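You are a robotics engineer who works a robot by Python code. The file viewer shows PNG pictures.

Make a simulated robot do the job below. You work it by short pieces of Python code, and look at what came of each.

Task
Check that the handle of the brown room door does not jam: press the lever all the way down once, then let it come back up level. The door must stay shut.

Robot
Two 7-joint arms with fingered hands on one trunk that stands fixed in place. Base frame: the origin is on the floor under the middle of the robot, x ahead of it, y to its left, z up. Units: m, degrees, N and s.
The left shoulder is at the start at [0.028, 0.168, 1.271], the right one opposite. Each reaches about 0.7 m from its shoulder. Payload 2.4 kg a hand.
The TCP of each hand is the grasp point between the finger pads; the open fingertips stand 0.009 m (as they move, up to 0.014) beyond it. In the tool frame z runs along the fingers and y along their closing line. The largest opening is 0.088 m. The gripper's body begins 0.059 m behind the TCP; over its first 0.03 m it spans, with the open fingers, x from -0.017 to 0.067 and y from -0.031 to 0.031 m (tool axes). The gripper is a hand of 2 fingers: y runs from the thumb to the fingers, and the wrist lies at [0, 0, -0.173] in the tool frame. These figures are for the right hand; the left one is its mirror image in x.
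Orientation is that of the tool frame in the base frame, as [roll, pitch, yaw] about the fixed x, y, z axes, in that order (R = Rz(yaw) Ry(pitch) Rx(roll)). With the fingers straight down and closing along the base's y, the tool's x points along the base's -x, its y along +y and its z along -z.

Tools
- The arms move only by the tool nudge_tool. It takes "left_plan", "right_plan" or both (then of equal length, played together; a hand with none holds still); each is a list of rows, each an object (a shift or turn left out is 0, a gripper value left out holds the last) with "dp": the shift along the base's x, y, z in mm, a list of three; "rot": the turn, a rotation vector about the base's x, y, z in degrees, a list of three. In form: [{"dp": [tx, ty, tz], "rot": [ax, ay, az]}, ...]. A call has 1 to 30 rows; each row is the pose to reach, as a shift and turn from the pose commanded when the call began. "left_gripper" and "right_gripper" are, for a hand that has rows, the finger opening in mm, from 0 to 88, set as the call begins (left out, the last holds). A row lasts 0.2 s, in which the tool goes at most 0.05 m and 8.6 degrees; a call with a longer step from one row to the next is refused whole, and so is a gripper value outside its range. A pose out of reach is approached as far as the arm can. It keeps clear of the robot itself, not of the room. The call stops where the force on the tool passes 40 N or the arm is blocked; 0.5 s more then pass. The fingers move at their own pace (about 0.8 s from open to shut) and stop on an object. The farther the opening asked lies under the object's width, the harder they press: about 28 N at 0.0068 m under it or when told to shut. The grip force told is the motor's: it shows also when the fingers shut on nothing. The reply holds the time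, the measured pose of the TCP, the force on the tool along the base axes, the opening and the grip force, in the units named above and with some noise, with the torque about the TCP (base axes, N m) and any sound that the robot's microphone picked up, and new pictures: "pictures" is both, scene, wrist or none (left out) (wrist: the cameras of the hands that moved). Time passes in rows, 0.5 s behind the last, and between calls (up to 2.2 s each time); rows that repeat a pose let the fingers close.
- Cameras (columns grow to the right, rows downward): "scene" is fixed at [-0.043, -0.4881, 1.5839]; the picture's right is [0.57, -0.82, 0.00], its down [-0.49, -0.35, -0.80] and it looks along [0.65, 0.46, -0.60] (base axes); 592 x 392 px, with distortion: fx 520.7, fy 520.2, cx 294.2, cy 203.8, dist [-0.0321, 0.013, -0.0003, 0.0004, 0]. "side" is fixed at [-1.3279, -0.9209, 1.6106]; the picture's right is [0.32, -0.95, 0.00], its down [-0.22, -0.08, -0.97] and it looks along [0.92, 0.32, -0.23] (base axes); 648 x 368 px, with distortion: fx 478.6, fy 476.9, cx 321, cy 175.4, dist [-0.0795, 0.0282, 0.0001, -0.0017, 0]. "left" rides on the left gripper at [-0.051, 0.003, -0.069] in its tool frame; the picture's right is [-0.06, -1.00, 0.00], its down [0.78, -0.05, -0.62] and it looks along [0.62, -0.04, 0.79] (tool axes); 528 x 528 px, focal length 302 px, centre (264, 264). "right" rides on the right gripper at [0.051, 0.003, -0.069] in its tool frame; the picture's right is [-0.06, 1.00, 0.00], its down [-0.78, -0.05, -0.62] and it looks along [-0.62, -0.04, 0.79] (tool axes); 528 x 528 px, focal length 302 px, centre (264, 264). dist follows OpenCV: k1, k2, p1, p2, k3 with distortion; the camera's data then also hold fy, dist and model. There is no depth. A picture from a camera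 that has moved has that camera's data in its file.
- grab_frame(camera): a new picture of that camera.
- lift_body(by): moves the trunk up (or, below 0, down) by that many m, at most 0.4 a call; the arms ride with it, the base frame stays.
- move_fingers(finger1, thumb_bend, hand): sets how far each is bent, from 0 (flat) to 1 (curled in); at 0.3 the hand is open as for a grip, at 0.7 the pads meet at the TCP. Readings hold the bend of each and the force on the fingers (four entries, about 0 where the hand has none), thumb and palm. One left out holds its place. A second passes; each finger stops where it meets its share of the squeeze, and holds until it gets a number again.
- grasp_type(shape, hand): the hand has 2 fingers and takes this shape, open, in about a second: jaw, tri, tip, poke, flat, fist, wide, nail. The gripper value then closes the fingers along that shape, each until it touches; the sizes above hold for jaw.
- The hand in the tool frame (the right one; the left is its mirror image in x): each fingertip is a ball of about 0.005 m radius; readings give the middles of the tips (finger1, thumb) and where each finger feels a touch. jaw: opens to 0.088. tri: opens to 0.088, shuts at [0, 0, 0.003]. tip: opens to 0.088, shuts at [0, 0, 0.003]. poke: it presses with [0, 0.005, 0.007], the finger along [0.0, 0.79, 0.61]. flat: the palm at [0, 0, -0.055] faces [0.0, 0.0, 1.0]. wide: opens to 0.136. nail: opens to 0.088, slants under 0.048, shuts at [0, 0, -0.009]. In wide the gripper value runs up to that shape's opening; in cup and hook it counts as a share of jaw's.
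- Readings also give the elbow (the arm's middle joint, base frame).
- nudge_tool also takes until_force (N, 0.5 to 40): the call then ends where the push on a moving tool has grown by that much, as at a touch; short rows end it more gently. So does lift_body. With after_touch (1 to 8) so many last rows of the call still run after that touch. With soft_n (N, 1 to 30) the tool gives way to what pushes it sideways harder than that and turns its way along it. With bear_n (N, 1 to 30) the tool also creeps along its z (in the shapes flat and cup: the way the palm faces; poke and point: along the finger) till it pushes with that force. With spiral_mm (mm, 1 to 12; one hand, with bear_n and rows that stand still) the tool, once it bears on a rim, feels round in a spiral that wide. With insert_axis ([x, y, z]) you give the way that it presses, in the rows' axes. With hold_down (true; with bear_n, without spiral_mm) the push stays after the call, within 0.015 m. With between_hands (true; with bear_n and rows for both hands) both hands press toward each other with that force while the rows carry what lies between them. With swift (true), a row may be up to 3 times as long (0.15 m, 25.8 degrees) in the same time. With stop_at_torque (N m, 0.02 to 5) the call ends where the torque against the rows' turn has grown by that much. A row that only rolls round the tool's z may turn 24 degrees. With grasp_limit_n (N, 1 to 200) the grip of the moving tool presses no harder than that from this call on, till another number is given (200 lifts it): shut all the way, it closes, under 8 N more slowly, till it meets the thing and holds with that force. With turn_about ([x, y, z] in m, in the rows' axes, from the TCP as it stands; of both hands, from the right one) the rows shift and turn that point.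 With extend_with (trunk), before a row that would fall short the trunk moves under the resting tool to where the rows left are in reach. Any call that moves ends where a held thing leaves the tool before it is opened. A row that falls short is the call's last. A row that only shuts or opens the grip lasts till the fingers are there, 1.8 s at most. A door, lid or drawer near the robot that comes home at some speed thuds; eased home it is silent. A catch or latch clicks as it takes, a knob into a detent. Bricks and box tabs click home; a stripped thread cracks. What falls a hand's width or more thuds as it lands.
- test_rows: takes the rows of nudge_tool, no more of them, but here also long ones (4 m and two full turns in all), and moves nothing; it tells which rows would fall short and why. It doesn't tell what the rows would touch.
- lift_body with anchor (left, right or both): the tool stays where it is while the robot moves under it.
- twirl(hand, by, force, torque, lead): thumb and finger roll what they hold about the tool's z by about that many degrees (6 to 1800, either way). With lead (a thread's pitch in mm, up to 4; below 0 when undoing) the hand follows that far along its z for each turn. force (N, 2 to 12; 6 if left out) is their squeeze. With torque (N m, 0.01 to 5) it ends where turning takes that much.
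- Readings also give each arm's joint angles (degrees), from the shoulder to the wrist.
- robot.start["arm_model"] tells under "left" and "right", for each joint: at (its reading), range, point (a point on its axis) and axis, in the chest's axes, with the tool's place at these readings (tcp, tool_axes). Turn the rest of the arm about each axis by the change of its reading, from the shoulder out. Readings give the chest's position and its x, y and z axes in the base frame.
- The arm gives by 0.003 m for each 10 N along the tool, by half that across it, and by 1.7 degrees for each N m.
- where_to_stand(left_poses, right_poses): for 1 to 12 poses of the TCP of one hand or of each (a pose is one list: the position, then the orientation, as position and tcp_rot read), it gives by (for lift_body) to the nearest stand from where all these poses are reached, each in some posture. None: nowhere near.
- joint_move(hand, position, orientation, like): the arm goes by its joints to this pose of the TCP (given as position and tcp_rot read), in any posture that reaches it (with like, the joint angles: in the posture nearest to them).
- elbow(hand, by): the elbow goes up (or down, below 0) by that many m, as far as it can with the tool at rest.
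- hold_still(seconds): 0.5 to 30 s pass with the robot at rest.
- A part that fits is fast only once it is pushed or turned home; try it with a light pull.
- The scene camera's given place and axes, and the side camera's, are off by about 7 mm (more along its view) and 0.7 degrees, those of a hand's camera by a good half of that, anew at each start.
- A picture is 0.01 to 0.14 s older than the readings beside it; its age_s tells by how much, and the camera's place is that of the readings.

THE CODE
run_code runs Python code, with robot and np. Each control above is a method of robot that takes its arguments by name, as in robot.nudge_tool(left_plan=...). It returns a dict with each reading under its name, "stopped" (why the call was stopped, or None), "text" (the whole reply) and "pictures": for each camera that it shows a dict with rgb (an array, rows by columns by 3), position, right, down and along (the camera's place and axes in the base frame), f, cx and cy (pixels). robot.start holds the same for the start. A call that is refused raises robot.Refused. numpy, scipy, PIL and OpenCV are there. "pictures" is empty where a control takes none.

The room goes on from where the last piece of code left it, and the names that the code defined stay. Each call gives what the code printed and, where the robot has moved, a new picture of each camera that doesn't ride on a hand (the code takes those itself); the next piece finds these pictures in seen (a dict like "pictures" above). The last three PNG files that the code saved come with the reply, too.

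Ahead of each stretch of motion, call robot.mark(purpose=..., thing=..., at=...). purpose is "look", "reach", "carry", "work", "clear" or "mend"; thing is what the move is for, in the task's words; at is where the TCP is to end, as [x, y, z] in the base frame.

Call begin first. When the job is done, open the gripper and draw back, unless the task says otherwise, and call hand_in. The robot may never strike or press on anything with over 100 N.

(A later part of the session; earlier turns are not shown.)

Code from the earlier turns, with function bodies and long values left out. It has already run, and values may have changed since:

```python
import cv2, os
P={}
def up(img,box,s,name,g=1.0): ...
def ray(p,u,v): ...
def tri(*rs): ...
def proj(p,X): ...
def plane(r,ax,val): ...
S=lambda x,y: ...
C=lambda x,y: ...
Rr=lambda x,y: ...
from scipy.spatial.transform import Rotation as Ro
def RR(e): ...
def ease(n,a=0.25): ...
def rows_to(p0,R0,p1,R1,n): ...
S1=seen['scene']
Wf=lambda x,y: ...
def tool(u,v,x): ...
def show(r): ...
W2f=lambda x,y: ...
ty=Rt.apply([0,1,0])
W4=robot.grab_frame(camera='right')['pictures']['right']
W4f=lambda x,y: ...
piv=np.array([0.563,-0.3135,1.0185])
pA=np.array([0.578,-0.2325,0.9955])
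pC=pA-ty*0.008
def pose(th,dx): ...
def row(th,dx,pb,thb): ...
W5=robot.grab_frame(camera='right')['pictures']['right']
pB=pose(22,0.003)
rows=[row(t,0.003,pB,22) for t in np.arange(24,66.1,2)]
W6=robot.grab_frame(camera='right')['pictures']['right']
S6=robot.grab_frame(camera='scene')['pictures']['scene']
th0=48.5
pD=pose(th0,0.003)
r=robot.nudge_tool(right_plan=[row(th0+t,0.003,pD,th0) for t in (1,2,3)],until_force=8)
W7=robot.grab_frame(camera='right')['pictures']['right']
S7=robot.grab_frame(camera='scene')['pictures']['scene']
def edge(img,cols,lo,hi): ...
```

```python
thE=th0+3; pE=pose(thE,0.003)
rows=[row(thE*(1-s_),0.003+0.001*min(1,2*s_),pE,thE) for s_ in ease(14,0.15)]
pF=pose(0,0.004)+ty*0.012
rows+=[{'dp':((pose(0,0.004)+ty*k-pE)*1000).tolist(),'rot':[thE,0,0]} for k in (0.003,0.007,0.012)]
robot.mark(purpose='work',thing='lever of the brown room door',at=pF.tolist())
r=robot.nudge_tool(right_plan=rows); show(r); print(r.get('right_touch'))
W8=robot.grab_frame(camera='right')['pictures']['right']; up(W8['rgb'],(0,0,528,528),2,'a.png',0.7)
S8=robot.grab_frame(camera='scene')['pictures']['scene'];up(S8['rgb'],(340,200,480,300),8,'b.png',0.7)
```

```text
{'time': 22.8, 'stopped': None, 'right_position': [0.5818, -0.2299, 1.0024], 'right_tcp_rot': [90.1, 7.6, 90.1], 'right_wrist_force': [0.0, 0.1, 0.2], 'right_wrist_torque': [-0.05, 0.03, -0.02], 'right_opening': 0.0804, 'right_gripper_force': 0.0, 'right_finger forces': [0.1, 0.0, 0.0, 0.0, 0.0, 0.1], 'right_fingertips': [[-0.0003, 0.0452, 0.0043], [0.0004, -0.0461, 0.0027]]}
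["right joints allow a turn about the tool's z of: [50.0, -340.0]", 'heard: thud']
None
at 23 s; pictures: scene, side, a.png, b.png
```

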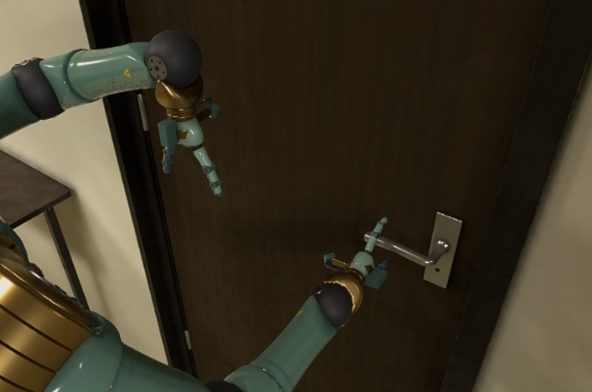

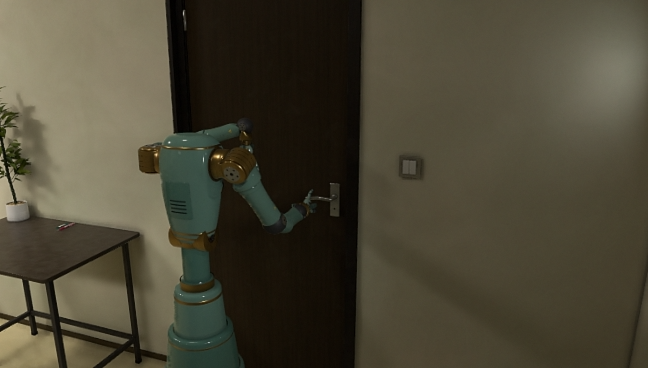

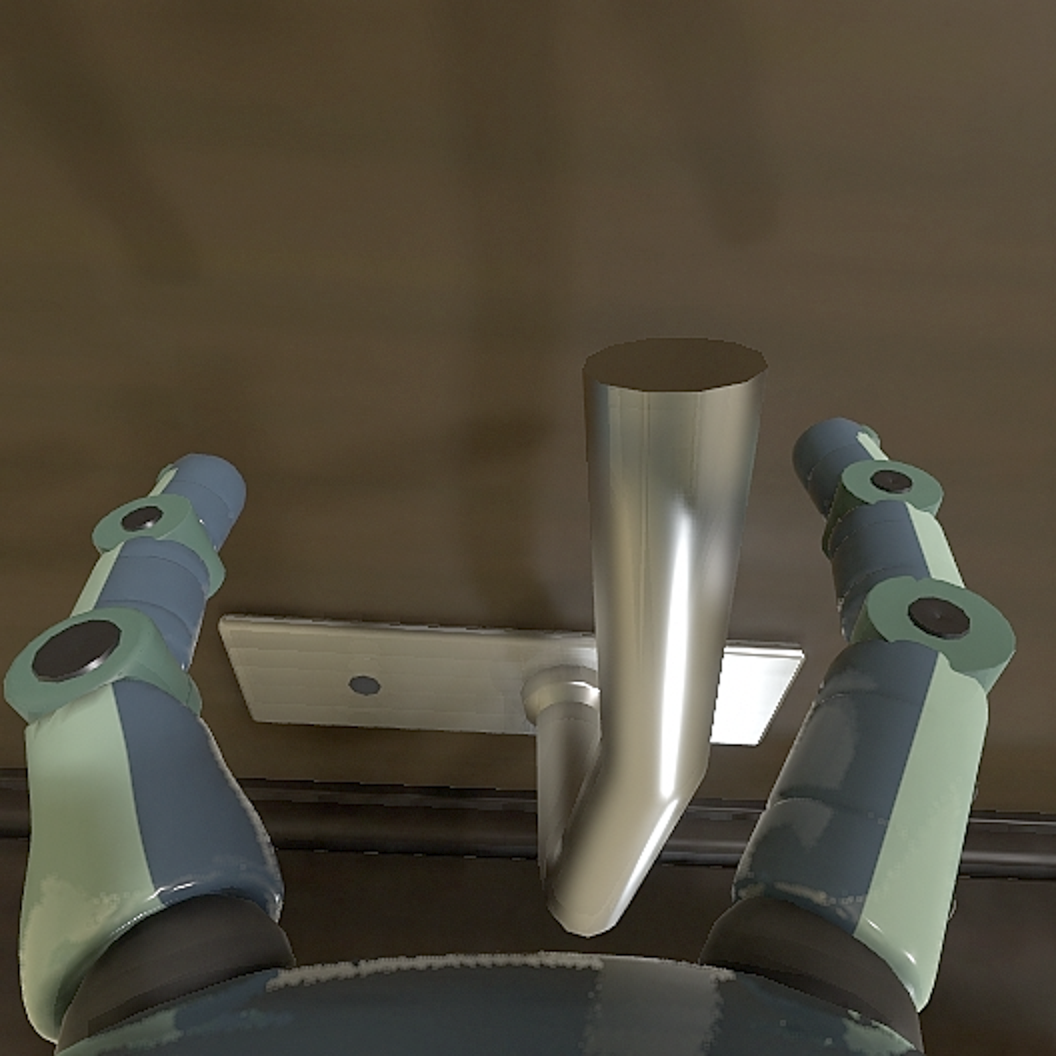

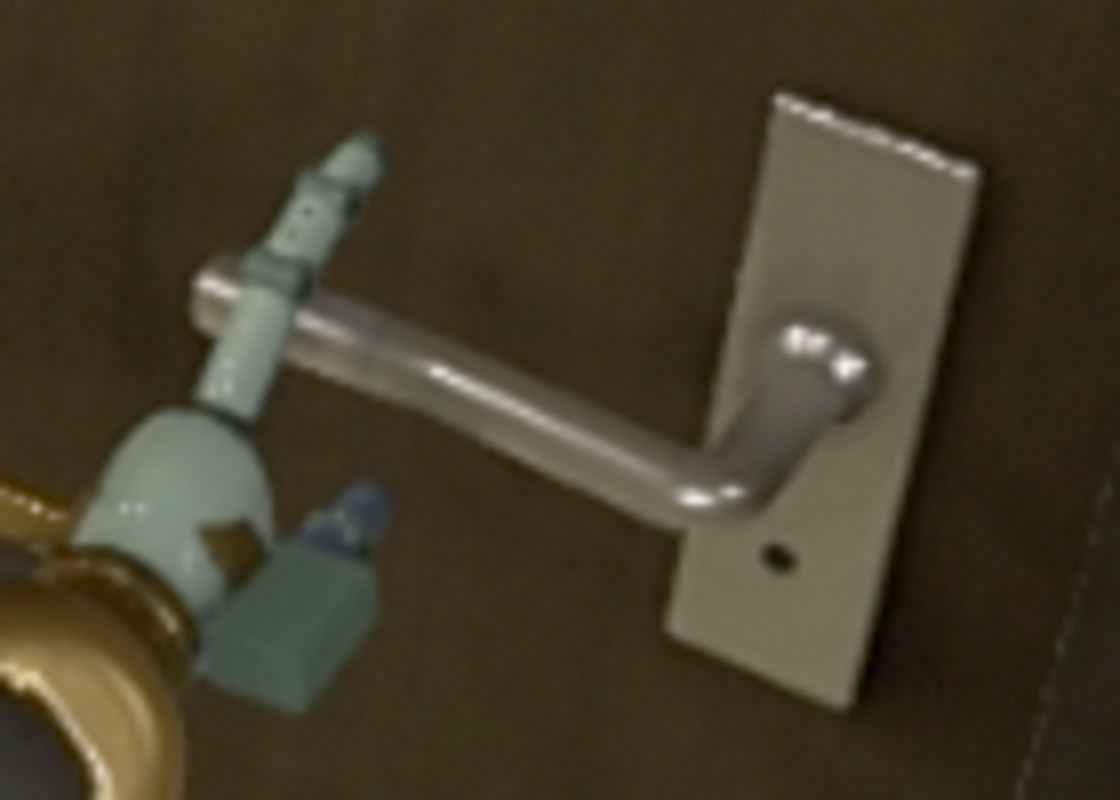

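```python
d=np.array([-140,-5,15.])
rows=[{'dp':(d*s_).tolist()} for s_ in ease(8)]
robot.mark(purpose='clear',thing='lever of the brown room door',at=(pF+d/1000).tolist())
r=robot.nudge_tool(right_plan=rows,right_gripper=88); show(r)
W9=robot.grab_frame(camera='right')['pictures']['right']; up(W9['rgb'],(0,0,528,528),2,'a.png',0.7)
S9=robot.grab_frame(camera='scene')['pictures']['scene']
up(np.hstack([S1['rgb'][200:300,340:480],S9['rgb'][200:300,340:480]]),(0,0,280,100),5,'b.png',0.7)
for S_ in (S1,S9): print(edge(S_['rgb'],range(368,400,4),228,258))
f=lambda S_:S_['rgb'][205:295,418:475].astype(np.float32).mean(2)
print('plate shift px',cv2.phaseCorrelate(f(S1),f(S9)))
sd=robot.grab_frame(camera='side')['pictures']['side']['rgb']
up(np.hstack([P['side']['rgb'],sd]),(0,0,1296,368),1,'c.png',0.7)
```

```text
{'time': 25.3, 'stopped': None, 'right_position': [0.442, -0.2346, 1.0175], 'right_tcp_rot': [90.2, 7.6, 90.0], 'right_wrist_force': [-1.1, -1.0, 0.8], 'right_wrist_torque': [0.02, 0.01, -0.04], 'right_opening': 0.0881, 'right_gripper_force': 0.1, 'right_finger forces': [0.0, 0.0, 0.0, 0.0, 0.0, 0.0], 'right_fingertips': [[-0.0007, 0.049, 0.0038], [-0.0002, -0.0506, 0.002]]}
["right joints allow a turn about the tool's z of: [40.0, -340.0]"]
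[237.22, 238.4, 239.95, 241.61, 243.38, 244.73, 245.93, 247.99]
[237.21, 238.41, 239.94, 241.63, 243.37, 244.77, 245.91, 247.95]
plate shift px ((-0.021071672841255662, -8.050469431708507e-05), 0.9982086624922576)
at 25 s; pictures: scene, side, a.png, b.png, c.png
```

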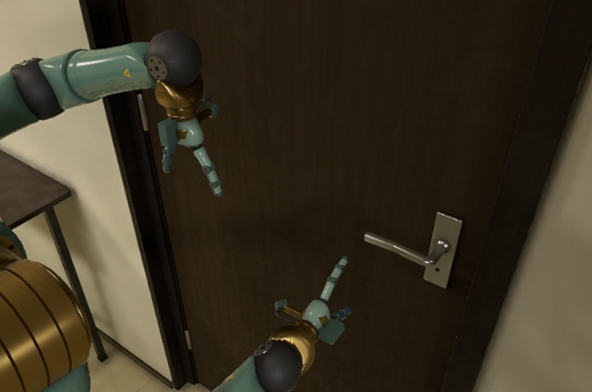

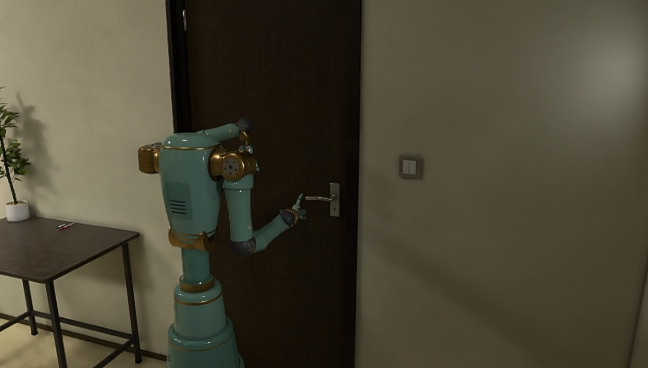

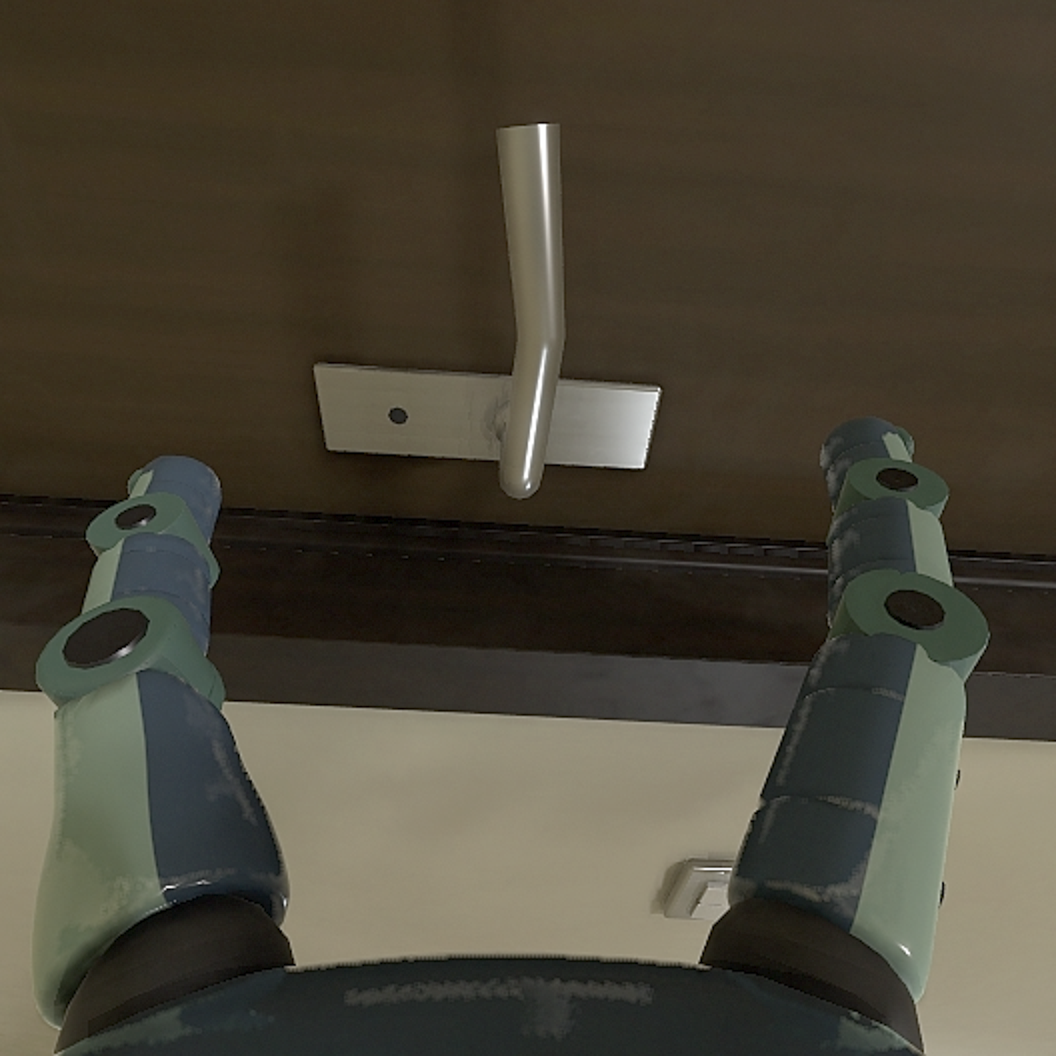

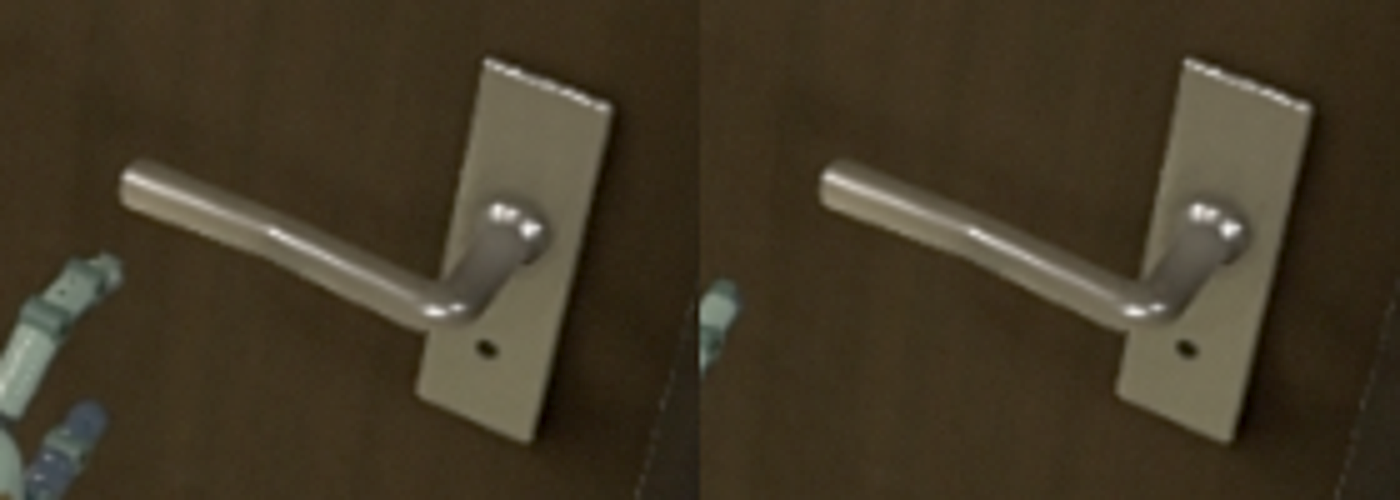

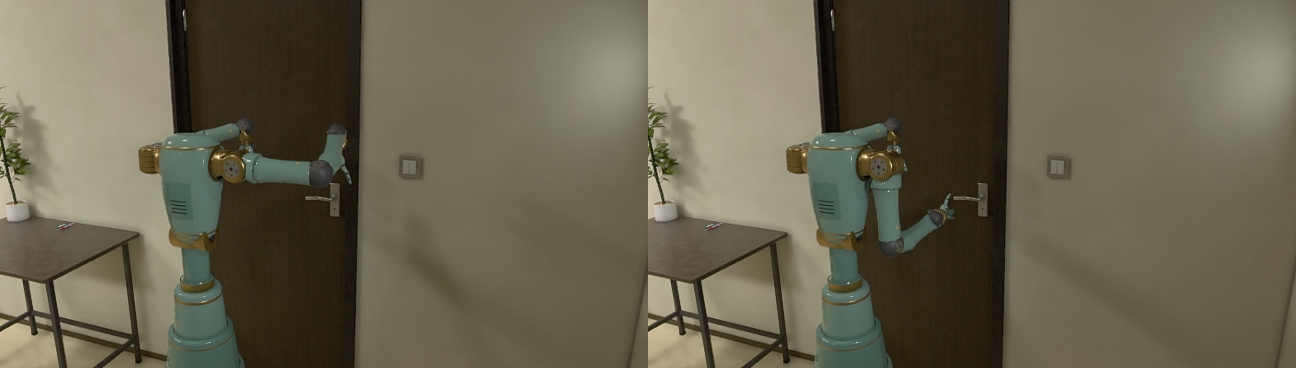

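Request:
hand_in()

```text
Handed in.
```

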